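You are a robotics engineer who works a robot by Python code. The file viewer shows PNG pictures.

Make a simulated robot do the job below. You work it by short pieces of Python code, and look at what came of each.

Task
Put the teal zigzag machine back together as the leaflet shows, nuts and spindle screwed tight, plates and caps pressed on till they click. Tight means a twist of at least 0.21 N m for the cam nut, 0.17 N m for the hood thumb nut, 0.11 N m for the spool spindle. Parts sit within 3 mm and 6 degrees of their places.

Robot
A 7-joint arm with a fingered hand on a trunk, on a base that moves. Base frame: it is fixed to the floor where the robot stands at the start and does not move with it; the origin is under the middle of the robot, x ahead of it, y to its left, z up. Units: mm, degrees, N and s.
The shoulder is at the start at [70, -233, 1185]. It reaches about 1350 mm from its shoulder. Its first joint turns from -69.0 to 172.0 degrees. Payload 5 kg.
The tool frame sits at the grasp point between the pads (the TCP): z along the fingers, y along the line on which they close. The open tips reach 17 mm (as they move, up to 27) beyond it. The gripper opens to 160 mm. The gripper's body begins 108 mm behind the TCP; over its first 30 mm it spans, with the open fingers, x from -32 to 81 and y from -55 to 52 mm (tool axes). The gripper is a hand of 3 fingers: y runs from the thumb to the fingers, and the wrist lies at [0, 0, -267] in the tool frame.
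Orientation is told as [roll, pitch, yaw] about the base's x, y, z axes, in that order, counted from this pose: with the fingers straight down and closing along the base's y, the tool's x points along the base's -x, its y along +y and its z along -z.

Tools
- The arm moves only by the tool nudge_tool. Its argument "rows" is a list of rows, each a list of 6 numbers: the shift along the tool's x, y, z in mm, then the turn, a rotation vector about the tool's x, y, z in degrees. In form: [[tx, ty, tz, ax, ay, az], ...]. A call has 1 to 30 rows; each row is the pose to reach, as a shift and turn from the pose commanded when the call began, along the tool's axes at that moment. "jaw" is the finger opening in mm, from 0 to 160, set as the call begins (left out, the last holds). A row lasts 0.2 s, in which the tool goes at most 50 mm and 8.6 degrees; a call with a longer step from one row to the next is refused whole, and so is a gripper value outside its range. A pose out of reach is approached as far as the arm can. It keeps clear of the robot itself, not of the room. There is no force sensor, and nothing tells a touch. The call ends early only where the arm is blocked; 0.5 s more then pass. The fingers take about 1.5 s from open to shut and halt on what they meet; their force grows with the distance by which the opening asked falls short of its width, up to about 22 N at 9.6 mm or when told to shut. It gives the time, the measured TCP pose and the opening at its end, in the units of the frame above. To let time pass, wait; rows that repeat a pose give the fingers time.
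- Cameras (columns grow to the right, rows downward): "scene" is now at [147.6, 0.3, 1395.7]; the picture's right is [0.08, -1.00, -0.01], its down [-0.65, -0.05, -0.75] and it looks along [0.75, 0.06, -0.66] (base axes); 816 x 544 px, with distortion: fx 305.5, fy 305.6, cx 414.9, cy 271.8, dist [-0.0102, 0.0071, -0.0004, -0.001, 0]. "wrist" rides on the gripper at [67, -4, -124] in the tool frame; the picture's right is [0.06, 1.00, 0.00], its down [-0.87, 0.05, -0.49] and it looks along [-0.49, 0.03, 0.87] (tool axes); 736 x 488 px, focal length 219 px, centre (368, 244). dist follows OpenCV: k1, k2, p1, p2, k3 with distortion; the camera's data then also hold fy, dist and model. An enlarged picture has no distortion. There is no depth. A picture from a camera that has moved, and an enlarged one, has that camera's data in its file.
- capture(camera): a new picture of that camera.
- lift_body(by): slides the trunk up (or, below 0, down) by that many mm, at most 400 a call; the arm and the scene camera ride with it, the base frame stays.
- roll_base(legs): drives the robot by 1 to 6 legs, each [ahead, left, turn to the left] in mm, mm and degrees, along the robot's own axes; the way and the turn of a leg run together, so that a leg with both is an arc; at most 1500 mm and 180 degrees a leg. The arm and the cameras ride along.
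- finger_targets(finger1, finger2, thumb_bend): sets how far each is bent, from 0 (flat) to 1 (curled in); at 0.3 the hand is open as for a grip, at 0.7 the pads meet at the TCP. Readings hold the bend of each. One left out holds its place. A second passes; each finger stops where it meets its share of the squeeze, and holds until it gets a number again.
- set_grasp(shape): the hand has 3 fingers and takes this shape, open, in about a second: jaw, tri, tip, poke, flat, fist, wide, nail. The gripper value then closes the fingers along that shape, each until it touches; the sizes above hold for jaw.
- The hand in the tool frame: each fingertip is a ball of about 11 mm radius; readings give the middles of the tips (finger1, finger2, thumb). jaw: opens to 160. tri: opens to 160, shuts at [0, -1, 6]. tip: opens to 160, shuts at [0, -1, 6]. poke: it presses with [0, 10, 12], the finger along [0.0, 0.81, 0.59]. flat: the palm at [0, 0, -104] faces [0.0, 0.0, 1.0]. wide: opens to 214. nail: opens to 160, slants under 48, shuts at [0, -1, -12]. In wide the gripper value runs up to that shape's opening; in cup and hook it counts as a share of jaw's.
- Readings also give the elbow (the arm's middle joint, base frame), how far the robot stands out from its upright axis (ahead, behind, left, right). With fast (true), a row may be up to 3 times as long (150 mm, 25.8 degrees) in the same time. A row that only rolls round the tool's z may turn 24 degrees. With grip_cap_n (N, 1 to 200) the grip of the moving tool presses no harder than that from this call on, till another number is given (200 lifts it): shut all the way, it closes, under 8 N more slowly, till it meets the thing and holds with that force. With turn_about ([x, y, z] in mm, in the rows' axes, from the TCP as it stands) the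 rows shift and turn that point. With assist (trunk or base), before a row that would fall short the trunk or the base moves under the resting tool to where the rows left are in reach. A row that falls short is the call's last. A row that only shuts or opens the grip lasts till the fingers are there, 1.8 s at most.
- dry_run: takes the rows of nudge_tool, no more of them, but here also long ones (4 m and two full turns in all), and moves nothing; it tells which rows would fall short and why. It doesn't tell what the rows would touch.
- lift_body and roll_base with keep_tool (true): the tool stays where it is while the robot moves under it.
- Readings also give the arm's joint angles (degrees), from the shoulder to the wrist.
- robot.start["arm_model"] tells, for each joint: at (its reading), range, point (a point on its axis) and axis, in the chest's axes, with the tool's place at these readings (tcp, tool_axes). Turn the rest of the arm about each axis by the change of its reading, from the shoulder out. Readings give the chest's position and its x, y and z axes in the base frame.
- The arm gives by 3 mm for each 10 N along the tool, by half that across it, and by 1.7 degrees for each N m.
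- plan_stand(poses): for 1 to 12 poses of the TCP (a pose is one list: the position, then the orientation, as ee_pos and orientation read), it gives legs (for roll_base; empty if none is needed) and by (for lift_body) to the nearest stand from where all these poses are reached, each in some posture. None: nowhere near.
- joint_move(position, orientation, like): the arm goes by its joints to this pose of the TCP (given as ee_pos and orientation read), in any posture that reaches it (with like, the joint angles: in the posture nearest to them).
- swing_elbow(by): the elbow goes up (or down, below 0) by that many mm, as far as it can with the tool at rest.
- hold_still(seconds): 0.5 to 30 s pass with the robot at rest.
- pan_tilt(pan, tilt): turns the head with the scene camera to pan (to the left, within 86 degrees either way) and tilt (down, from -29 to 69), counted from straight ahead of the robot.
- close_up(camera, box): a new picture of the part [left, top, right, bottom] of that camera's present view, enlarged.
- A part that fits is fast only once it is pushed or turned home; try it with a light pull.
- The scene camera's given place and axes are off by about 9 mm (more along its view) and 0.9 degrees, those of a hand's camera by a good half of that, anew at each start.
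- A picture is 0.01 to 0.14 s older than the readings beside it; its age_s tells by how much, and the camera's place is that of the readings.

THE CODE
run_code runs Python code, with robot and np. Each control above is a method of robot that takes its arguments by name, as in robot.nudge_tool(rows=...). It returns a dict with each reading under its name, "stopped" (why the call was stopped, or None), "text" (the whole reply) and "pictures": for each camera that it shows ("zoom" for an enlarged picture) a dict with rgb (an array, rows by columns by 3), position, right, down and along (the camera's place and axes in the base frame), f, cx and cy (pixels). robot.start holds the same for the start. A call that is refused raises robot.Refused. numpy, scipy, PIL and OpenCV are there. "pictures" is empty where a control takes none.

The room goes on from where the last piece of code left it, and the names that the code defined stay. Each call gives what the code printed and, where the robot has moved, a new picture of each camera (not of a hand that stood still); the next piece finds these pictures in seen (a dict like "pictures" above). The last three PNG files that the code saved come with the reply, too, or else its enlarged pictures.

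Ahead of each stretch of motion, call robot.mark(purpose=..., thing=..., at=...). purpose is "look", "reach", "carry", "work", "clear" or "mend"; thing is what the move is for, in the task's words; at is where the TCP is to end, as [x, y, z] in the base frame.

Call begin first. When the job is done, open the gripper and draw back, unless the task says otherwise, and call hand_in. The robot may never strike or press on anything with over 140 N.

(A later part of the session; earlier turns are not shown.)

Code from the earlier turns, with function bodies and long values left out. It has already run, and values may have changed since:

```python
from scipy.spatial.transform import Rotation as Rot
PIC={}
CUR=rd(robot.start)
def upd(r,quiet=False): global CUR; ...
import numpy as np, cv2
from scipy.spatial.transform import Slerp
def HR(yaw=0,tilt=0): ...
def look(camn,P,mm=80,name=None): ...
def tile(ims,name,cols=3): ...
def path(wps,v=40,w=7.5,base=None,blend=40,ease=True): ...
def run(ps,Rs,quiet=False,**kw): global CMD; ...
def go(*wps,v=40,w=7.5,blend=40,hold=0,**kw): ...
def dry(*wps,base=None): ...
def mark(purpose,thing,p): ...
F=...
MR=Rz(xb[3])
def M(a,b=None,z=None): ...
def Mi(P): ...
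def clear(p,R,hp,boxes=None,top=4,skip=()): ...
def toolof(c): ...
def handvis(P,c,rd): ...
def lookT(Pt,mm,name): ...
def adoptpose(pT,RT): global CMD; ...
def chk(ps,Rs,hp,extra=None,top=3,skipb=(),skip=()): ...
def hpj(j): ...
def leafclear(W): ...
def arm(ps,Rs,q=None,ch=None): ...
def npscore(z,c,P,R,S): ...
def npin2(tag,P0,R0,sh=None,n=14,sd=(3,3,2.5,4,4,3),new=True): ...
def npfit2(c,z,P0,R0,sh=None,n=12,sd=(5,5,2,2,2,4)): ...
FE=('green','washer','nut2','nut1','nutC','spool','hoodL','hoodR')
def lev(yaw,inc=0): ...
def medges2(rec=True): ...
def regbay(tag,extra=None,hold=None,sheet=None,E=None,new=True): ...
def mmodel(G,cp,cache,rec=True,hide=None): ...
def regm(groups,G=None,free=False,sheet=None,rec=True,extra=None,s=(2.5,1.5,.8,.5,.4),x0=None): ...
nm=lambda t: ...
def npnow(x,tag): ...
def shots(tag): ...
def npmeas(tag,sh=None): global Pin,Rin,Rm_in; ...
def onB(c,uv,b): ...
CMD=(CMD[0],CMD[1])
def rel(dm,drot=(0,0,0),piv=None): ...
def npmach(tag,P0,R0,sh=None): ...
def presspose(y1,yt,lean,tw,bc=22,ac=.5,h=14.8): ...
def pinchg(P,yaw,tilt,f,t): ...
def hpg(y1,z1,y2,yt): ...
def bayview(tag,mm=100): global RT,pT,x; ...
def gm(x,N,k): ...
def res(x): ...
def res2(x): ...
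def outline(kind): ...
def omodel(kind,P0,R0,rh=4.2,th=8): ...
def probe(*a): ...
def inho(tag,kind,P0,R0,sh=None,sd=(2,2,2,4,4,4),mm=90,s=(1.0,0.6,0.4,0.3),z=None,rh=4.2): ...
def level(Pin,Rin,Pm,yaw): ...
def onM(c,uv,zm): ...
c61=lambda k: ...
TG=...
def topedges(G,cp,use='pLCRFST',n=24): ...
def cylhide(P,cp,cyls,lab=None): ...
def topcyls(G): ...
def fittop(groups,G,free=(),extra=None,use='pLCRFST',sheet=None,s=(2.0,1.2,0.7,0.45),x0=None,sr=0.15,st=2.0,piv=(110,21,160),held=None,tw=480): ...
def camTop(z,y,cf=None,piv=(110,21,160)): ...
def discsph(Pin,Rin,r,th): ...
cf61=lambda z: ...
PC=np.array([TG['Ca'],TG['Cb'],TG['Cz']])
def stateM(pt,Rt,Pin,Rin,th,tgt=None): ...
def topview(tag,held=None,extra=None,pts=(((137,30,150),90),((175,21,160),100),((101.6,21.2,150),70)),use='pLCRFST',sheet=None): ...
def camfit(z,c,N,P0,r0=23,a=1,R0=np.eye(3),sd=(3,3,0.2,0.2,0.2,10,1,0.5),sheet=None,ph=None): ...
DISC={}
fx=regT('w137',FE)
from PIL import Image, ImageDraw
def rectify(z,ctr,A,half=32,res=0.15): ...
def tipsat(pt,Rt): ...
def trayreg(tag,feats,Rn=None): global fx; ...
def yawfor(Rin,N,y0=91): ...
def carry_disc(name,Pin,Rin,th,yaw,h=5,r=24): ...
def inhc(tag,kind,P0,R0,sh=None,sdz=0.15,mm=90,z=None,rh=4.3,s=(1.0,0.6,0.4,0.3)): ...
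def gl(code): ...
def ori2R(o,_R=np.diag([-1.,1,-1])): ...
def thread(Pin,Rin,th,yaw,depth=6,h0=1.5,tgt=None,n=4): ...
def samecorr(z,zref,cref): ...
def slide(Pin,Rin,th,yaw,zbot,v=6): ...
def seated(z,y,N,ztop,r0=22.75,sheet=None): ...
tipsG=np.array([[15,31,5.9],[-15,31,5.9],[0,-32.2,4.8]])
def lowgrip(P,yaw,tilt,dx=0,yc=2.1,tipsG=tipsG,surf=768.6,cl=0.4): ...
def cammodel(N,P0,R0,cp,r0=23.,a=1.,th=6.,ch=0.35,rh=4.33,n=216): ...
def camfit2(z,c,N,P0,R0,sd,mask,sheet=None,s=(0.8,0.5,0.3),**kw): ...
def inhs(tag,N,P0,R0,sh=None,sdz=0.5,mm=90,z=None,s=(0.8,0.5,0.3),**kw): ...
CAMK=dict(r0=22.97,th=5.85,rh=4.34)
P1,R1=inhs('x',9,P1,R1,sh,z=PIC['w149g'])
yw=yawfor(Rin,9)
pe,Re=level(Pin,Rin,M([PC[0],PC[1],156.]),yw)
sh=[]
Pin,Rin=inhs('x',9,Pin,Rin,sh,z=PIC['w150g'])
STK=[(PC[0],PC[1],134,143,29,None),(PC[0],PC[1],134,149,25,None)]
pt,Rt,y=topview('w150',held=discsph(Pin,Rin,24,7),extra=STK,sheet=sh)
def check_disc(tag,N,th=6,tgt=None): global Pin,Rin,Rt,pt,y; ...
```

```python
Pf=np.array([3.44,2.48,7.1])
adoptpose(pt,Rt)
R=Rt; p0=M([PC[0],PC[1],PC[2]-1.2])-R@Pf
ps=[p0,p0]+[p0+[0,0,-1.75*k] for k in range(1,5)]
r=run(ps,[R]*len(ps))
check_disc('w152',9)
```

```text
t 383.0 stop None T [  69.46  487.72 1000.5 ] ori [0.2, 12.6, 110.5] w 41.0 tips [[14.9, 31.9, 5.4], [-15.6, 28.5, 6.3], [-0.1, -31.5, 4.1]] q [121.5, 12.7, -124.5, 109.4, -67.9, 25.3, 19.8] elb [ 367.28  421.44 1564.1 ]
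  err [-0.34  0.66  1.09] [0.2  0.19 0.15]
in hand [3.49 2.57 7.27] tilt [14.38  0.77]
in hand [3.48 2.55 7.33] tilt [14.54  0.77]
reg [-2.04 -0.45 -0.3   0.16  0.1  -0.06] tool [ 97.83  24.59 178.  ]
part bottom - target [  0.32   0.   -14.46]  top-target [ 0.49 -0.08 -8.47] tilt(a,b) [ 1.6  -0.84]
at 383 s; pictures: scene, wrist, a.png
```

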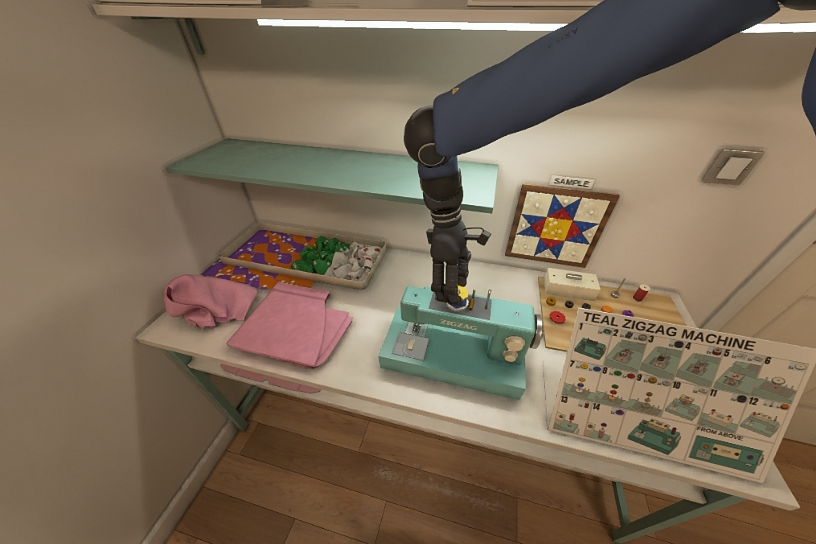

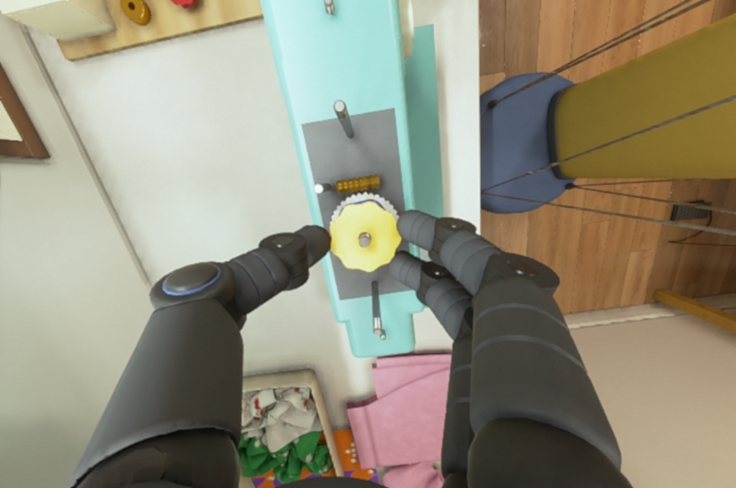

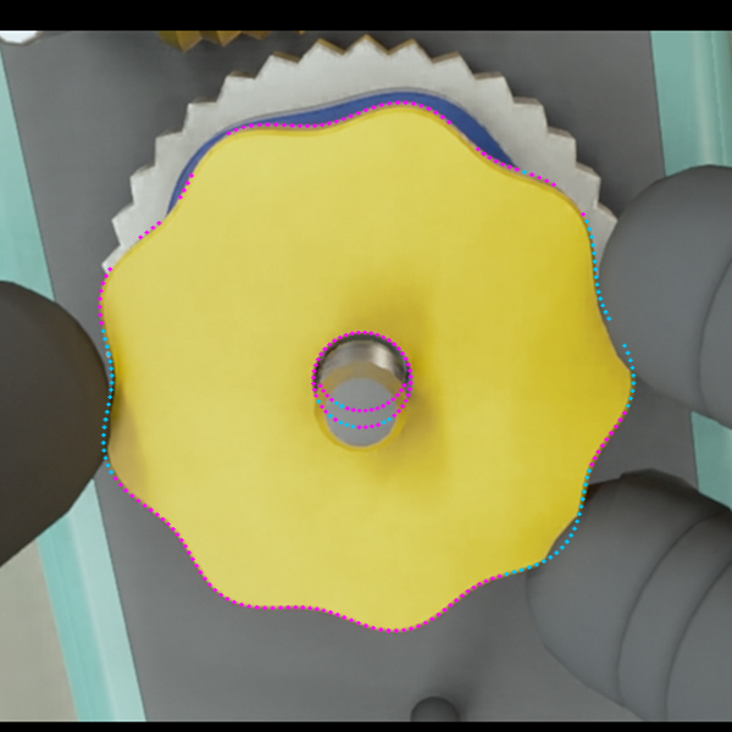

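```python
adoptpose(pt,Rt)
p1=M([PC[0],PC[1],147.9+6+2.6])-Rt@Pf
r=go((pt+[-0.3,0,-2],Rt),(p1,Rt),v=5,blend=1)
zq=lookT([3,2,8],100,'w153g')
mark('clear','yellow cam',p1+[0,0,70])
r=run([p1+[0,0,0.4]]*2,[Rt]*2,jaw=53)
pt,Rt,y=topview('w154',extra=STK+[(PC[0],PC[1],134,155,25,None)])
z=lookT([3,2,8],100,'w154g'); sh=[]; seated(z,y,9,153.8,sheet=sh)
tile([zq['rgb'],z['rgb']],'a.png',cols=2)
```

```text
t 384.4 stop None T [ 68.05 487.53 983.2 ] ori [0.2, 12.7, 110.5] w 41.0 tips [[14.9, 31.9, 5.4], [-15.6, 28.5, 6.3], [-0.1, -31.5, 4.1]] q [120.2, 12.5, -124.8, 109.2, -67.5, 24.0, 20.0] elb [ 361.44  424.91 1553.1 ]
  err [-1.74  0.48 -0.8 ] [0.12 0.08 0.12]
t 385.5 stop None T [ 69.85 487.6  984.6 ] ori [0.1, 12.6, 110.5] w 52.5 tips [[15.0, 37.6, 6.4], [-14.6, 35.9, 5.9], [-0.2, -38.4, 4.4]] q [120.3, 12.5, -124.8, 109.2, -67.5, 24.1, 20.0] elb [ 363.45  426.85 1554.  ]
  err [0.06 0.55 0.2 ] [0.23 0.16 0.14]
reg [-2.32  0.45 -0.35  0.22  0.12  0.03] tool [ 97.4   25.16 163.07]
P [ 74.11 483.94 973.51] tilt [ 0.64 -0.81] lobe at -16.8 r0,a 23.11 0.97
seat [101.67  21.4  152.15] turn off 2.2
at 386 s; pictures: scene, wrist, a.png
```

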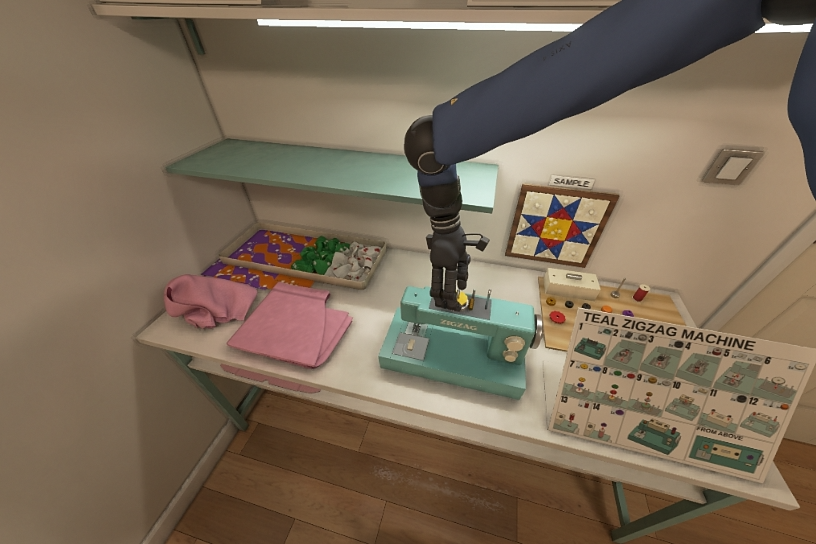

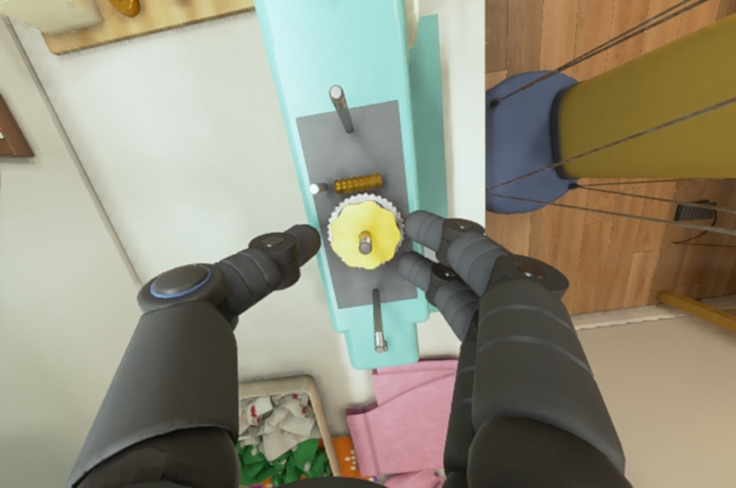

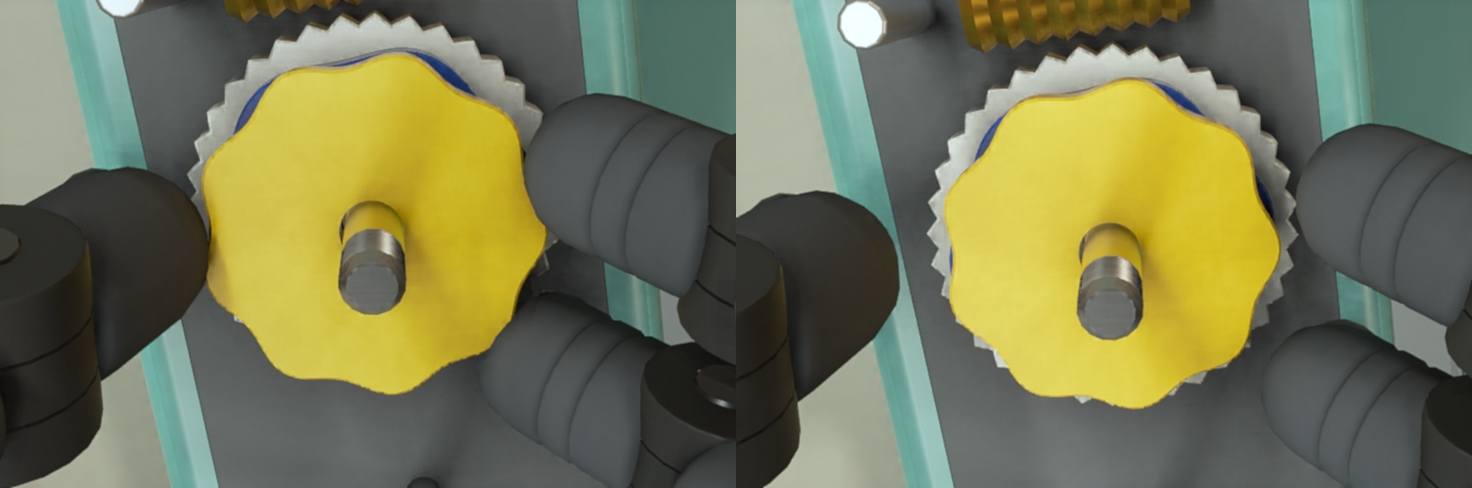

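```python
def to_tray(name,hov,Rg,up=75,jaw=None,via=None):
    p0,R0_=CMD
    Rm=Slerp([0,1],Rot.from_matrix([R0_,Rg]))(0.6).as_matrix()
    wps=[(np.array([p0[0],p0[1],max(p0[2]+40,1062)]),R0_),(np.array([min(300,hov[0]-70),600,1062]),Rm),(np.array([hov[0]-20,hov[1]-10,930]),Rg),(np.array(hov,float),Rg)]
    if via is not None: wps=via+wps[-2:]
    d=dry(*wps); ps,Rs=path(wps,blend=30); print(chk(ps,Rs,hpj(jaw or CUR['gripper_width']),top=3)); A=arm(ps,Rs); print(min(leafclear(a[3]) for a in A), np.round(A[-1][0]))
    assert 'every row is in reach' in d['text']
    mark('reach',name,hov)
    return go(*wps,blend=30,**({} if jaw is None else dict(jaw=jaw)))
adoptpose(pt,Rt)
Rg=HR(92.3,0)
r=to_tray('red cam',[375.6,677.4,812],Rg)
pt,Rt=trayreg('w155',FE,Rg)
sh=[]; z=look('wrist',F['red'][0],75,'w155r')
Pq,Rq,x=camfit2(z,fx(z),12,DISC['red'][0],DISC['red'][1],(2,2,0.3,0.3,0.3,4,0.02,0.02,0.05),lambda P,c:handvis(P,c,z['rd']),sh,s=(1.5,0.8,0.5,0.3),**CAMK); print(Pq,DISC['red'][0])
tile(sh,'a.png',cols=1)
```

```text
every row is in reach
fingertips at the last pose, as now bent (base frame): [[752.0, 3.0, 808.0], [736.0, 29.0, 808.0], [805.0, 58.0, 809.0]]
[(17.6, 'thtip', 'foll', 1), (19.9, 'f2tip', 'arm', 1), (21.0, 'f1tip', 'postC', 1)]
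193.81548296644414 [ 111.   39. -142.   93.  -50.   14.  -30.]
t 389.8 stop None T [374.7  679.87 811.3 ] ori [-0.2, 0.0, 123.8] w 52.5 tips [[15.0, 37.6, 6.4], [-15.3, 37.1, 6.5], [-0.2, -38.4, 4.4]] q [102.3, 44.3, -125.0, 92.4, -63.2, 7.1, -35.1] elb [ 648.5   402.59 1362.6 ]
  err [-0.9   2.47 -0.7 ] [ 0.2   0.01 -0.1 ]
regT [ 2.44  1.22 -0.18 -0.   -0.11  0.05] [('nut2', 0.5), ('nut1', 0.5), ('hoodL', 0.4)]
tool [376.85 680.01 811.15] [ 0.33 -0.03  0.02]
[375.59 675.44 780.67] [375.62 675.28 780.9 ]
at 390 s; pictures: scene, wrist, a.png
```

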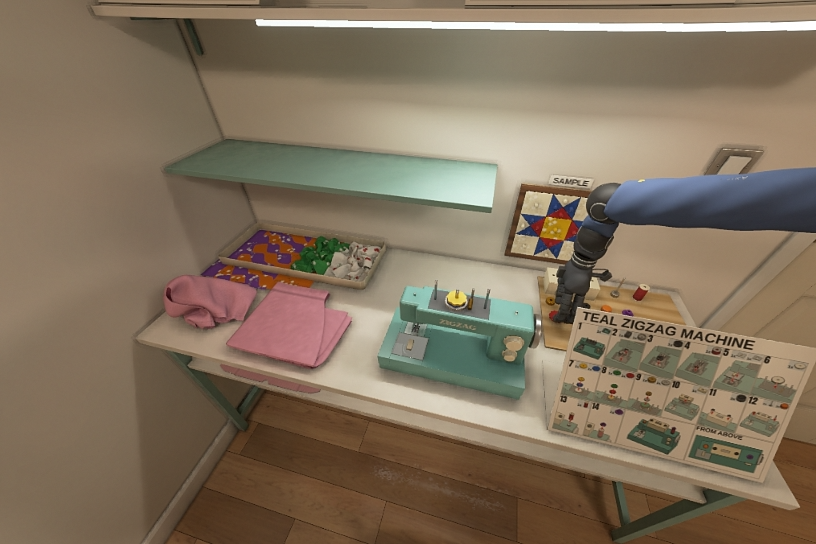

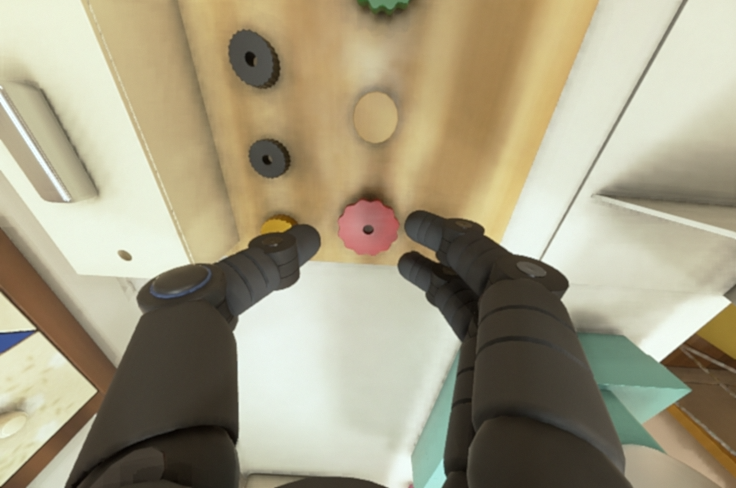

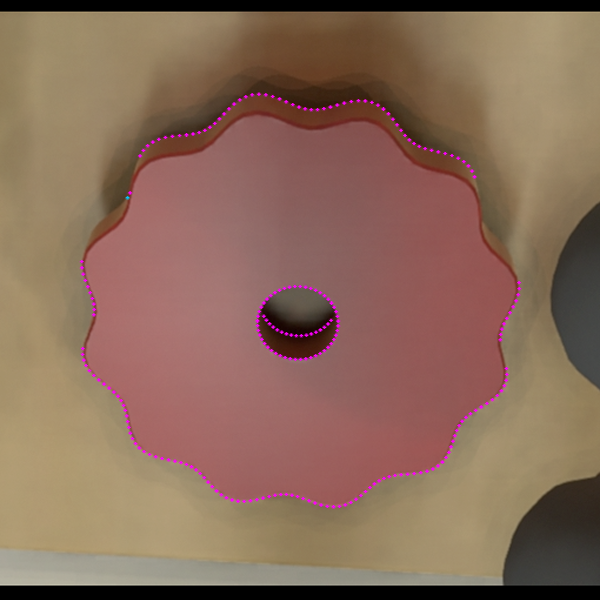

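```python
def pick_cam(name,N,Pq,Rq,tag,feats,yaw=92.3,cap=3.5):
    global pt,Rt,Pin,Rin
    tg,Rg=lowgrip(Pq,yaw,0,dx=0,yc=2.2,cl=0.3)
    adoptpose(pt,Rt); mark('reach',name,tg)
    go((tg,Rg),v=10)
    pt,Rt=trayreg(tag,feats,Rg); e=pt-tg; print('off',e); adoptpose(pt,Rt)
    assert np.abs(e).max()<2.2
    run([tg if np.abs(e).max()>0.6 else pt],[Rt],jaw=0,grip_cap_n=cap)
    pt,Rt=trayreg(tag+'b',[f for f in feats if f not in name],Rg); adoptpose(pt,Rt)
    Pin=Rt.T@(Pq-pt); Rin=Rt.T@Rq; print(Pin)
    sh=[]; Pin,Rin=inhs(tag+'g',N,Pin,Rin,None,sdz=0.3,s=(2,1.2,0.6)); Pin,Rin=inhs('x',N,Pin,Rin,sh,sdz=0.3,z=PIC[tag+'g']); tile(sh,'a.png',cols=1)
    print((tipsG-Pin)@Rin[:,2])
pick_cam('red cam',12,Pq,Rq,'w156',FE+('red',))
```

```text
t 390.9 stop None T [372.99 677.28 789.3 ] ori [-0.1, 0.0, 123.8] w 52.5 tips [[15.0, 37.6, 6.4], [-15.3, 37.1, 6.5], [-0.2, -38.4, 4.4]] q [100.5, 44.0, -124.9, 92.1, -62.0, 6.1, -35.0] elb [ 645.92  406.4  1348.7 ]
  err [-2.51 -0.32  2.1 ] [-0.25 -0.01 -0.1 ]
regT [ 2.79 -0.09  0.16 -0.04 -0.11  0.08] [('nut2', 0.3), ('nut1', 0.7), ('hoodL', 0.4), ('red', 0.7)]
tool [373.43 676.66 789.53] [-0.2  -0.01  0.05]
off [-2.07 -0.94  2.33]
Traceback (most recent call last):
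  File "code323", line 13, in <module>
    pick_cam('red cam',12,Pq,Rq,'w156',FE+('red',))
    ~~~~~~~~^^^^^^^^^^^^^^^^^^^^^^^^^^^^^^^^^^^^^^^
  File "code323", line 7, in pick_cam
    assert np.abs(e).max()<2.2
           ^^^^^^^^^^^^^^^^^^^
AssertionError
at 391 s; pictures: scene, wrist, 1891_zoom.png, 1893_zoom.png, 1895_zoom.png
```

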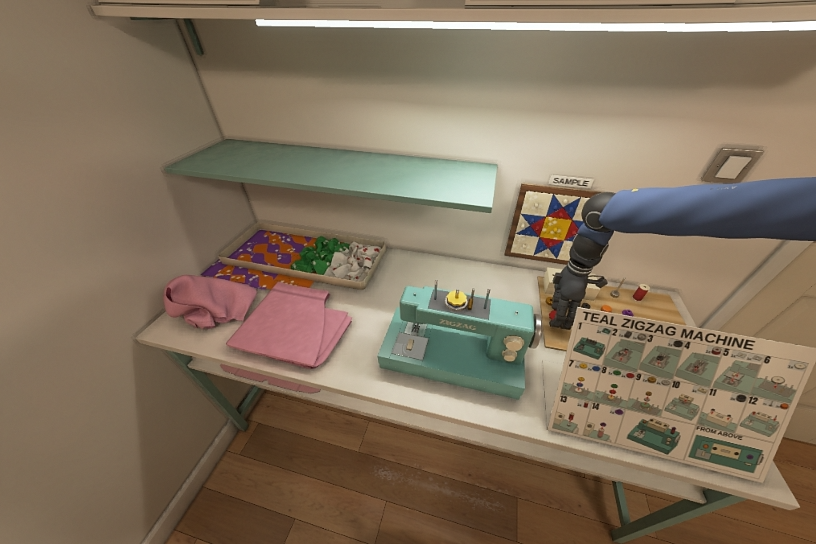

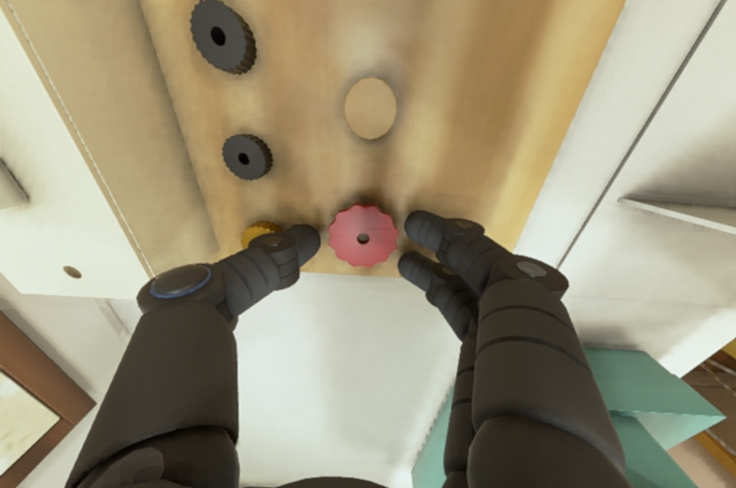

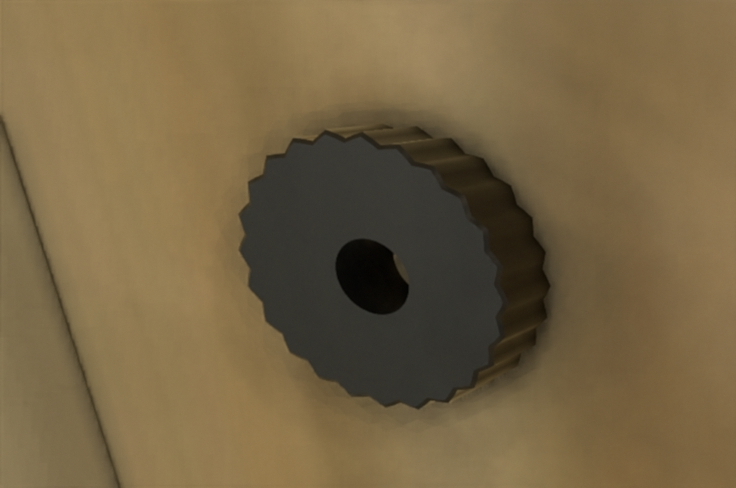

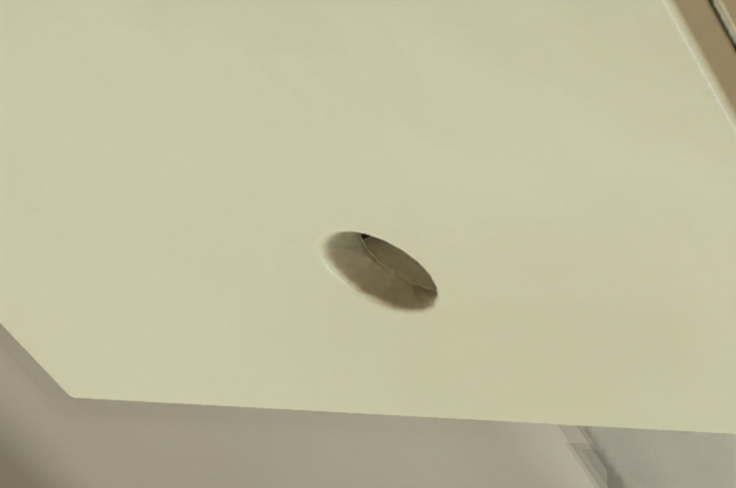

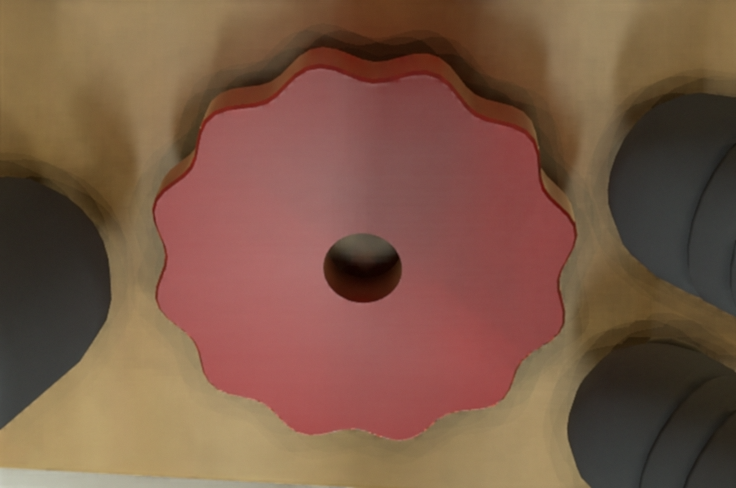

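```python
def finish_pick(name,N,Pq,Rq,tag,feats,yaw=92.3,cap=3.5):
    global pt,Rt,Pin,Rin
    tg,Rg=lowgrip(Pq,yaw,0,dx=0,yc=2.2,cl=0.3); adoptpose(pt,Rt)
    if np.abs(pt-tg).max()>0.9:
        run([tg],[Rg]); pt,Rt=trayreg(tag+'a',feats,Rg); print('off',pt-tg); adoptpose(pt,Rt)
    assert np.abs(pt-tg).max()<1.5
    run([tg if np.abs(pt-tg).max()>0.5 else pt],[Rt],jaw=0,grip_cap_n=cap)
    pt,Rt=trayreg(tag+'b',[f for f in feats if f not in name],Rg); adoptpose(pt,Rt)
    Pin=Rt.T@(Pq-pt); Rin=Rt.T@Rq; print(Pin)
    sh=[]; Pin,Rin=inhs(tag+'g',N,Pin,Rin,None,sdz=0.3,s=(2,1.2,0.6)); Pin,Rin=inhs('x',N,Pin,Rin,sh,sdz=0.3,z=PIC[tag+'g']); tile(sh,'a.png',cols=1)
    print((tipsG-Pin)@Rin[:,2])
finish_pick('red cam',12,Pq,Rq,'w157',FE+('red',))
```

```text
t 391.5 stop None T [375.13 677.14 788.  ] ori [-0.1, 0.0, 123.8] w 52.5 tips [[15.0, 37.6, 6.4], [-15.3, 37.1, 6.5], [-0.2, -38.4, 4.4]] q [100.4, 44.1, -125.0, 91.9, -61.9, 6.0, -35.3] elb [ 646.24  405.97 1346.5 ]
  err [-0.37 -0.46  0.8 ] [-0.25 -0.01 -0.1 ]
regT [ 2.91  0.51  0.58 -0.07 -0.17  0.14] [('nut2', 0.6), ('nut1', 0.8), ('hoodL', 0.6), ('red', 0.9)]
tool [376.49 677.26 787.48] [-0.18  0.02  0.03]
off [ 0.99 -0.33  0.28]
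t 392.1 stop None T [373.74 678.11 787.4 ] ori [-0.1, 0.0, 123.8] w 41.2 tips [[14.7, 31.9, 6.5], [-14.5, 31.5, 5.4], [0.1, -31.9, 5.6]] q [100.3, 44.0, -124.9, 91.8, -61.9, 6.0, -35.2] elb [ 647.08  405.81 1345.  ]
  err [-1.77  0.52  0.2 ] [-0.07 -0.03 -0.13]
regT [ 1.93  1.29  0.06 -0.02 -0.08  0.01] [('nut2', 0.4), ('nut1', 0.6), ('hoodL', 0.3)]
tool [374.98 677.84 786.76] [-0.16 -0.07  0.03]
[0.5  2.45 6.09]
in hand [0.57 2.33 6.  ] tilt [-0.3   0.13]
in hand [0.57 2.33 5.99] tilt [-0.29  0.12]
[0.08 0.23 1.11]
at 392 s; pictures: scene, wrist, a.png
```

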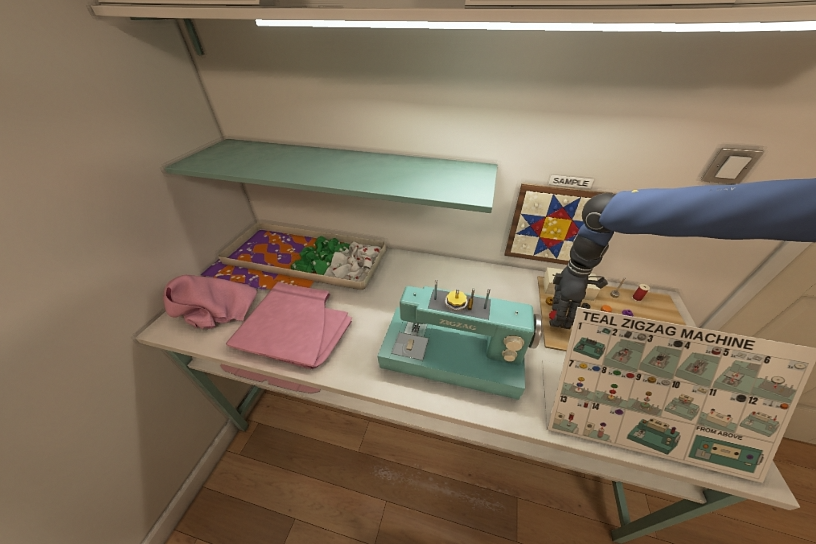

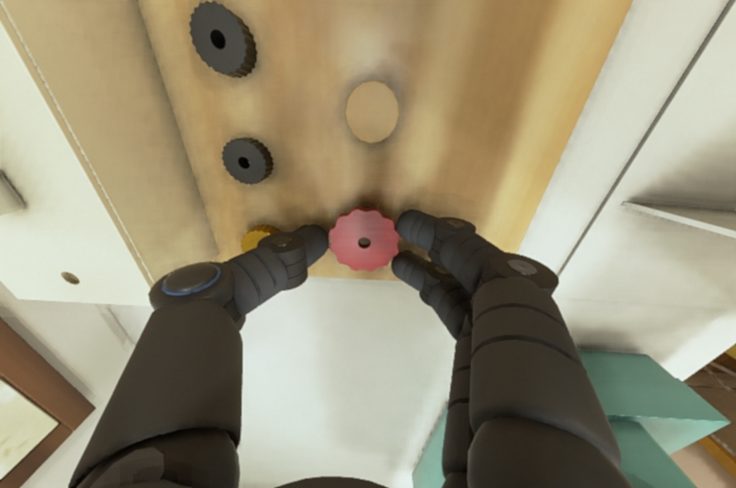

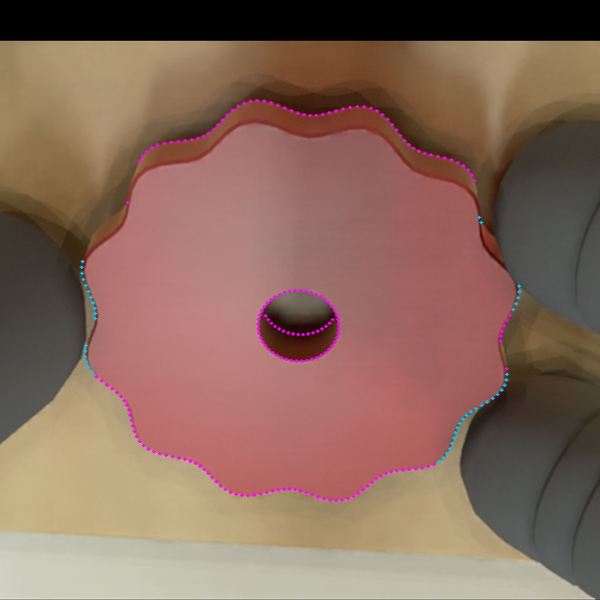

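```python
STK=[(PC[0],PC[1],134,143,29,None),(PC[0],PC[1],134,155,25,None)]
yw=yawfor(Rin,12); print(yw)
r=carry_disc('red cam',Pin,Rin,6,yw,h=4.5)
check_disc('w158',12)
```

```text
90.88779098629249
every row is in reach
fingertips at the last pose, as now bent (base frame): [[431.0, 161.0, 1010.0], [415.0, 186.0, 1012.0], [477.0, 208.0, 1013.0]]
[(35.0, 'f1tip', 'postR', 12), (39.8, 'f2tip', 'postC', 13), (50.7, 'f1tip', 'tray', 1)]
180.45360814157664 [ 113.   27. -110.  115.  -73.   15.    6.]
part over postR by 40.72548398189355
t 395.9 stop None T [  71.92  484.09 1017.2 ] ori [0.0, -0.4, 122.9] w 40.4 tips [[14.8, 32.2, 6.2], [-15.3, 30.6, 5.7], [0.1, -31.9, 5.6]] q [117.3, 24.9, -114.6, 115.7, -68.0, 16.5, 7.4] elb [ 477.5   425.96 1519.4 ]
  err [-1.64 -1.87 -0.75] [0.12 0.12 0.41]
in hand [0.43 2.18 6.13] tilt [-0.81 -0.38]
in hand [0.43 2.18 6.14] tilt [-0.82 -0.39]
reg [-0.13 -0.42  0.42 -0.08 -0.54 -0.01] tool [ 99.43  22.44 195.17]
part bottom - target [-1.93 -0.82  2.91]  top-target [-1.91 -0.8   8.91] tilt(a,b) [0.1  0.18]
at 396 s; pictures: scene, wrist, a.png
```

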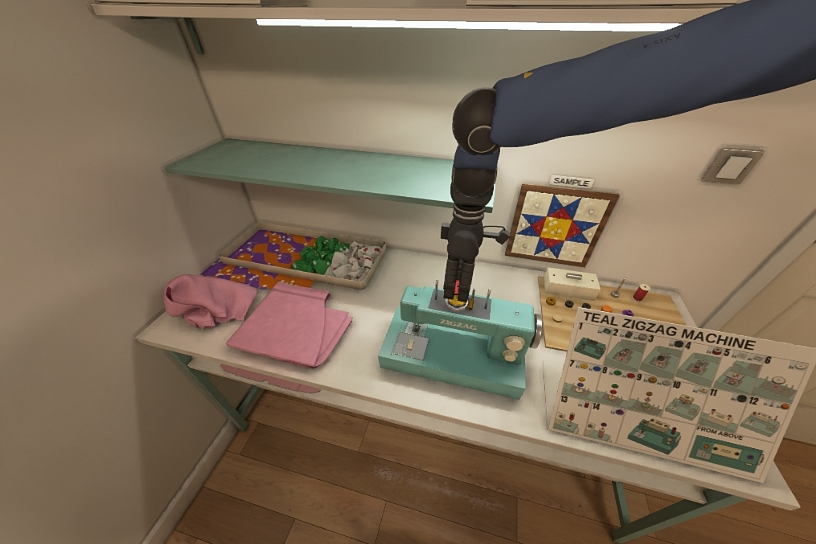

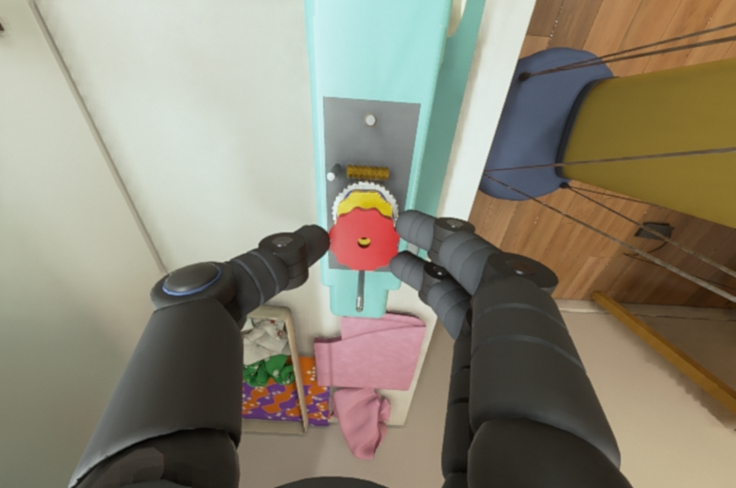

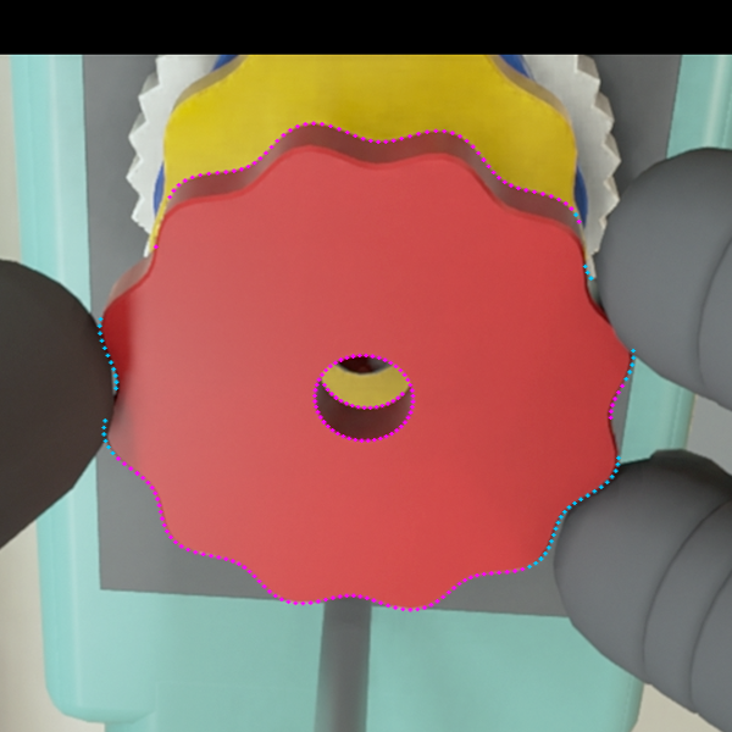

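```python
TP=(((137,30,150),90),((175,21,160),100),((101.6,21.2,150),70),((49.8,21,170),80))
topview.__defaults__=(None,None,TP,'pLCRFST',None)
sh=[]; pt,Rt,y=topview('w158',held=discsph(Pin,Rin,24,7),extra=STK,sheet=sh); stateM(pt,Rt,Pin,Rin,6)
tile(sh,'a.png',cols=4)
```

```text
reg [-0.18 -0.67  0.51  0.3  -0.24  0.09] tool [ 99.3   22.94 195.01]
part bottom - target [-2.   -0.4   2.76]  top-target [-2.02 -0.34  8.76] tilt(a,b) [-0.2   0.57]
at 396 s; pictures: a.png
```

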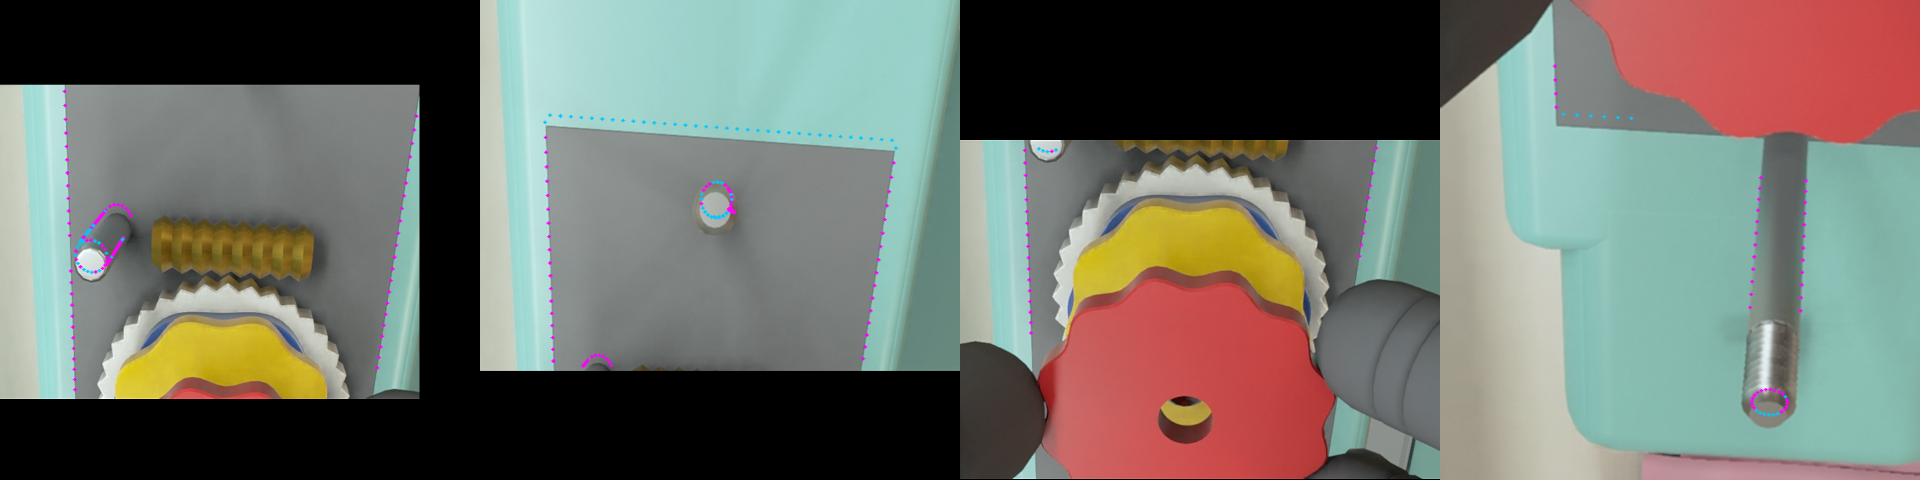

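```python
def topview(tag,held=None,extra=None,pts=None,use='pLCRFST',sheet=None,x0=(-1.7,0,0.3,0.18,0.15,0),new=True):
    names=[]
    for i,(P,mm) in enumerate(pts or TP):
        if new: look('wrist',M(P),mm,f'{tag}_{i}')
        names.append(f'{tag}_{i}')
    hd=None if held is None else {0:held}
    g_,Y=fittop([(names,None)],TG,extra=extra,use='p',held=hd,s=(4,3,2,1.2),sr=0.1,st=3,x0=np.array(x0))
    g_,Y=fittop([(names,None)],TG,extra=extra,use=use,sheet=sheet,held=hd,s=(1.2,0.8,0.45),sr=0.3,st=3,x0=Y[0])
    c=camTop(PIC[names[0]],Y[0]); pt,Rt=toolof(c); print('reg',Y[0],'tool',Mi(pt))
    return pt,Rt,Y[0]
def sq(q,n=480): return np.array(Image.fromarray(np.array(q)).resize((n,n)))
def check_disc(tag,N,th=6,tgt=None):
    global Pin,Rin,pt,Rt,y
    sh=[]; Pin,Rin=inhs(tag+'g',N,Pin,Rin,None,s=(1.5,0.8,0.5)); Pin,Rin=inhs('x',N,Pin,Rin,sh,z=PIC[tag+'g'])
    pt,Rt,y=topview(tag,held=discsph(Pin,Rin,24,7),extra=STK,sheet=sh); out=stateM(pt,Rt,Pin,Rin,th,tgt)
    tile([sq(q) for q in (sh[0],sh[1],sh[2],sh[-1])],'a.png',cols=4); return out
sh=[]; pt,Rt,y=topview('w158',held=discsph(Pin,Rin,24,7),extra=STK,sheet=sh,new=False); stateM(pt,Rt,Pin,Rin,6)
tile(sh,'a.png',cols=4)
```

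```text
reg [-1.61 -0.65  0.73  0.24  0.22  0.1 ] tool [100.45  22.88 194.72]
part bottom - target [-0.75 -0.44  2.47]  top-target [-0.82 -0.39  8.47] tilt(a,b) [-0.66  0.51]
at 396 s; pictures: a.png
```

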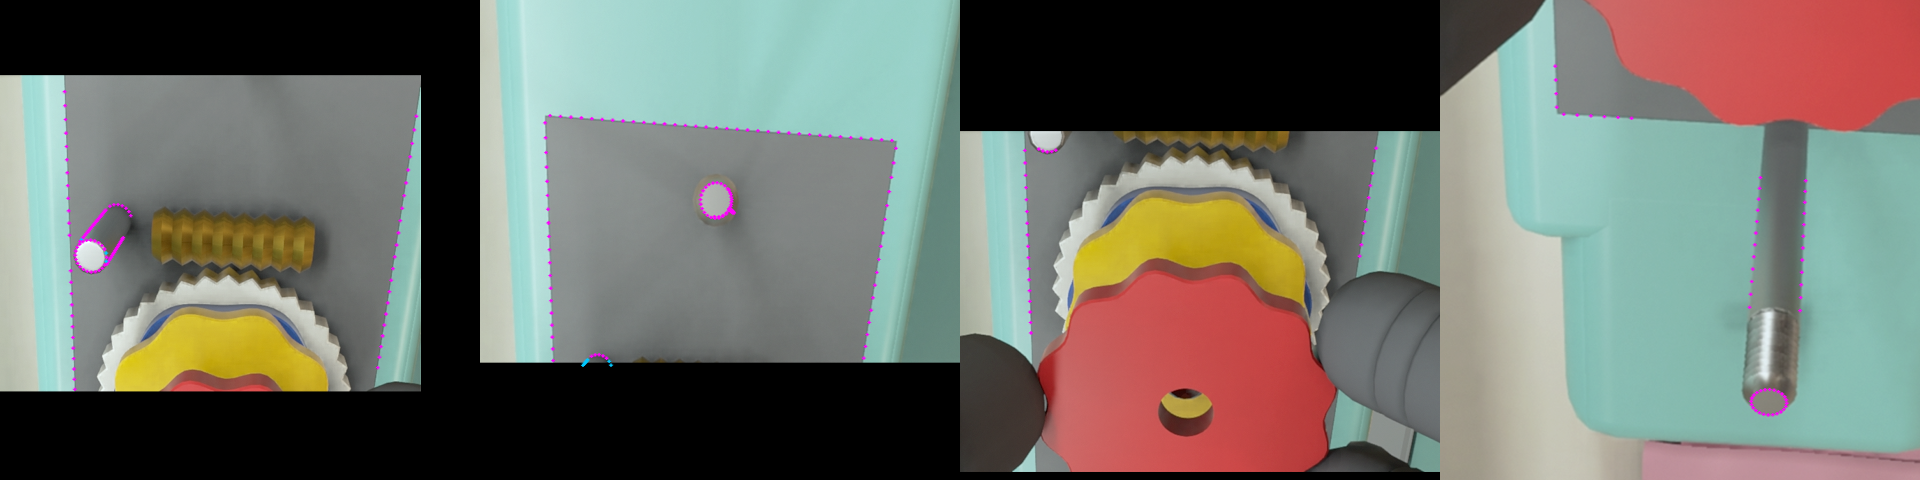

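```python
adoptpose(pt,Rt); Pf=Pin.copy()
r=thread(Pin,Rin,6,yw,depth=6)
check_disc('w159',12)
```

```text
t 397.5 stop None T [  72.3   484.33 1011.1 ] ori [-0.3, -1.1, 122.4] w 40.9 tips [[14.8, 32.2, 6.2], [-15.3, 30.6, 5.7], [0.1, -31.9, 5.6]] q [116.7, 25.5, -114.6, 116.2, -67.4, 15.3, 7.9] elb [ 485.79  432.01 1512.9 ]
  err [-1.46 -1.43  3.47] [-0.09  0.28 -0.09]
in hand [-0.03  2.57  3.76] tilt [-1.54  3.09]
in hand [0.04 2.56 3.61] tilt [-1.6  3.1]
reg [-0.88  0.18  0.1   0.23  0.27 -0.04] tool [101.15  21.72 189.15]
part bottom - target [-0.48 -1.56 -0.57]  top-target [-0.56 -1.91  5.42] tilt(a,b) [-0.73 -3.34]
at 397 s; pictures: scene, wrist, a.png
```

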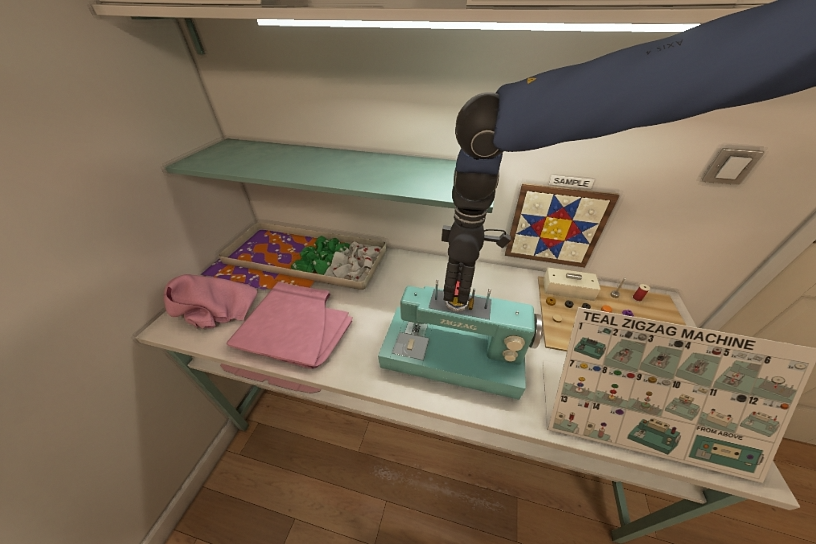

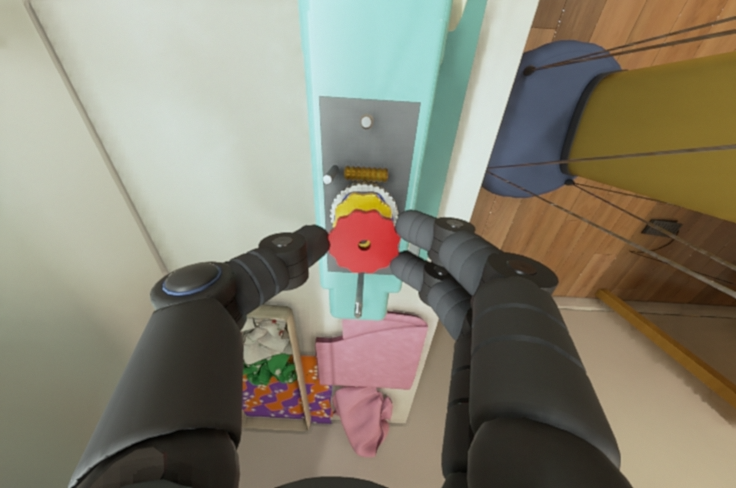

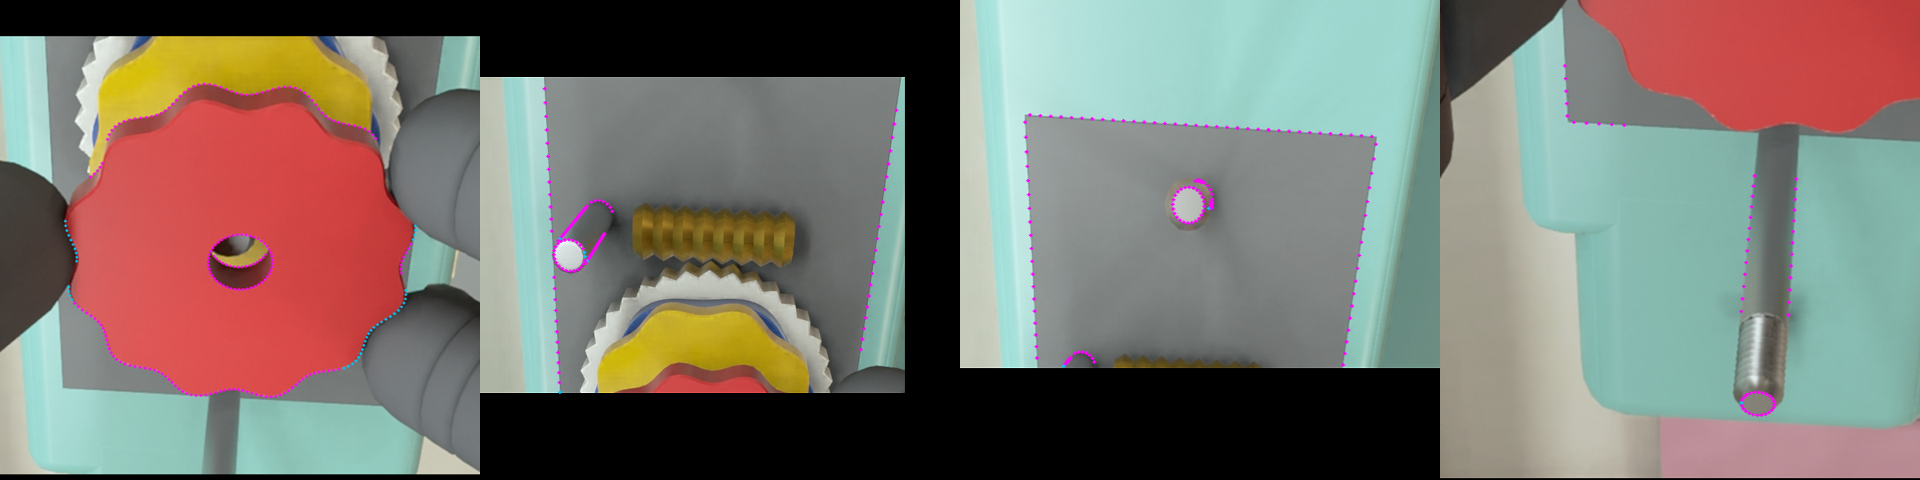

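```python
mark('mend','red cam',pt+[0,1.5,2])
print(Mi(CMD[0]),Mi(pt))
p1=CMD[0]+MR@np.array([0.4,1.6,4.6]); R=CMD[1]
r=run([CMD[0]+[0,0,3.5],p1],[R,R])
check_disc('w160',12)
```

```text
[101.35  23.22 186.27] [101.15  21.72 189.15]
t 398.1 stop None T [  74.33  485.9  1014.  ] ori [-0.3, -1.1, 122.4] w 40.6 tips [[14.8, 32.2, 6.2], [-15.3, 30.6, 5.7], [0.1, -31.9, 5.6]] q [116.9, 25.6, -114.5, 116.1, -67.6, 15.6, 7.7] elb [ 482.91  428.85 1510.8 ]
  err [ 0.19 -1.46  1.77] [-0.09  0.28 -0.09]
in hand [0.34 2.41 4.47] tilt [-1.77  2.52]
in hand [0.3  2.41 4.53] tilt [-1.74  2.52]
reg [-1.29 -0.92  0.75  0.17  0.15  0.01] tool [102.24  23.67 191.66]
part bottom - target [0.87 0.48 1.02]  top-target [0.77 0.19 7.01] tilt(a,b) [-0.89 -2.73]
at 398 s; pictures: scene, wrist, a.png
```

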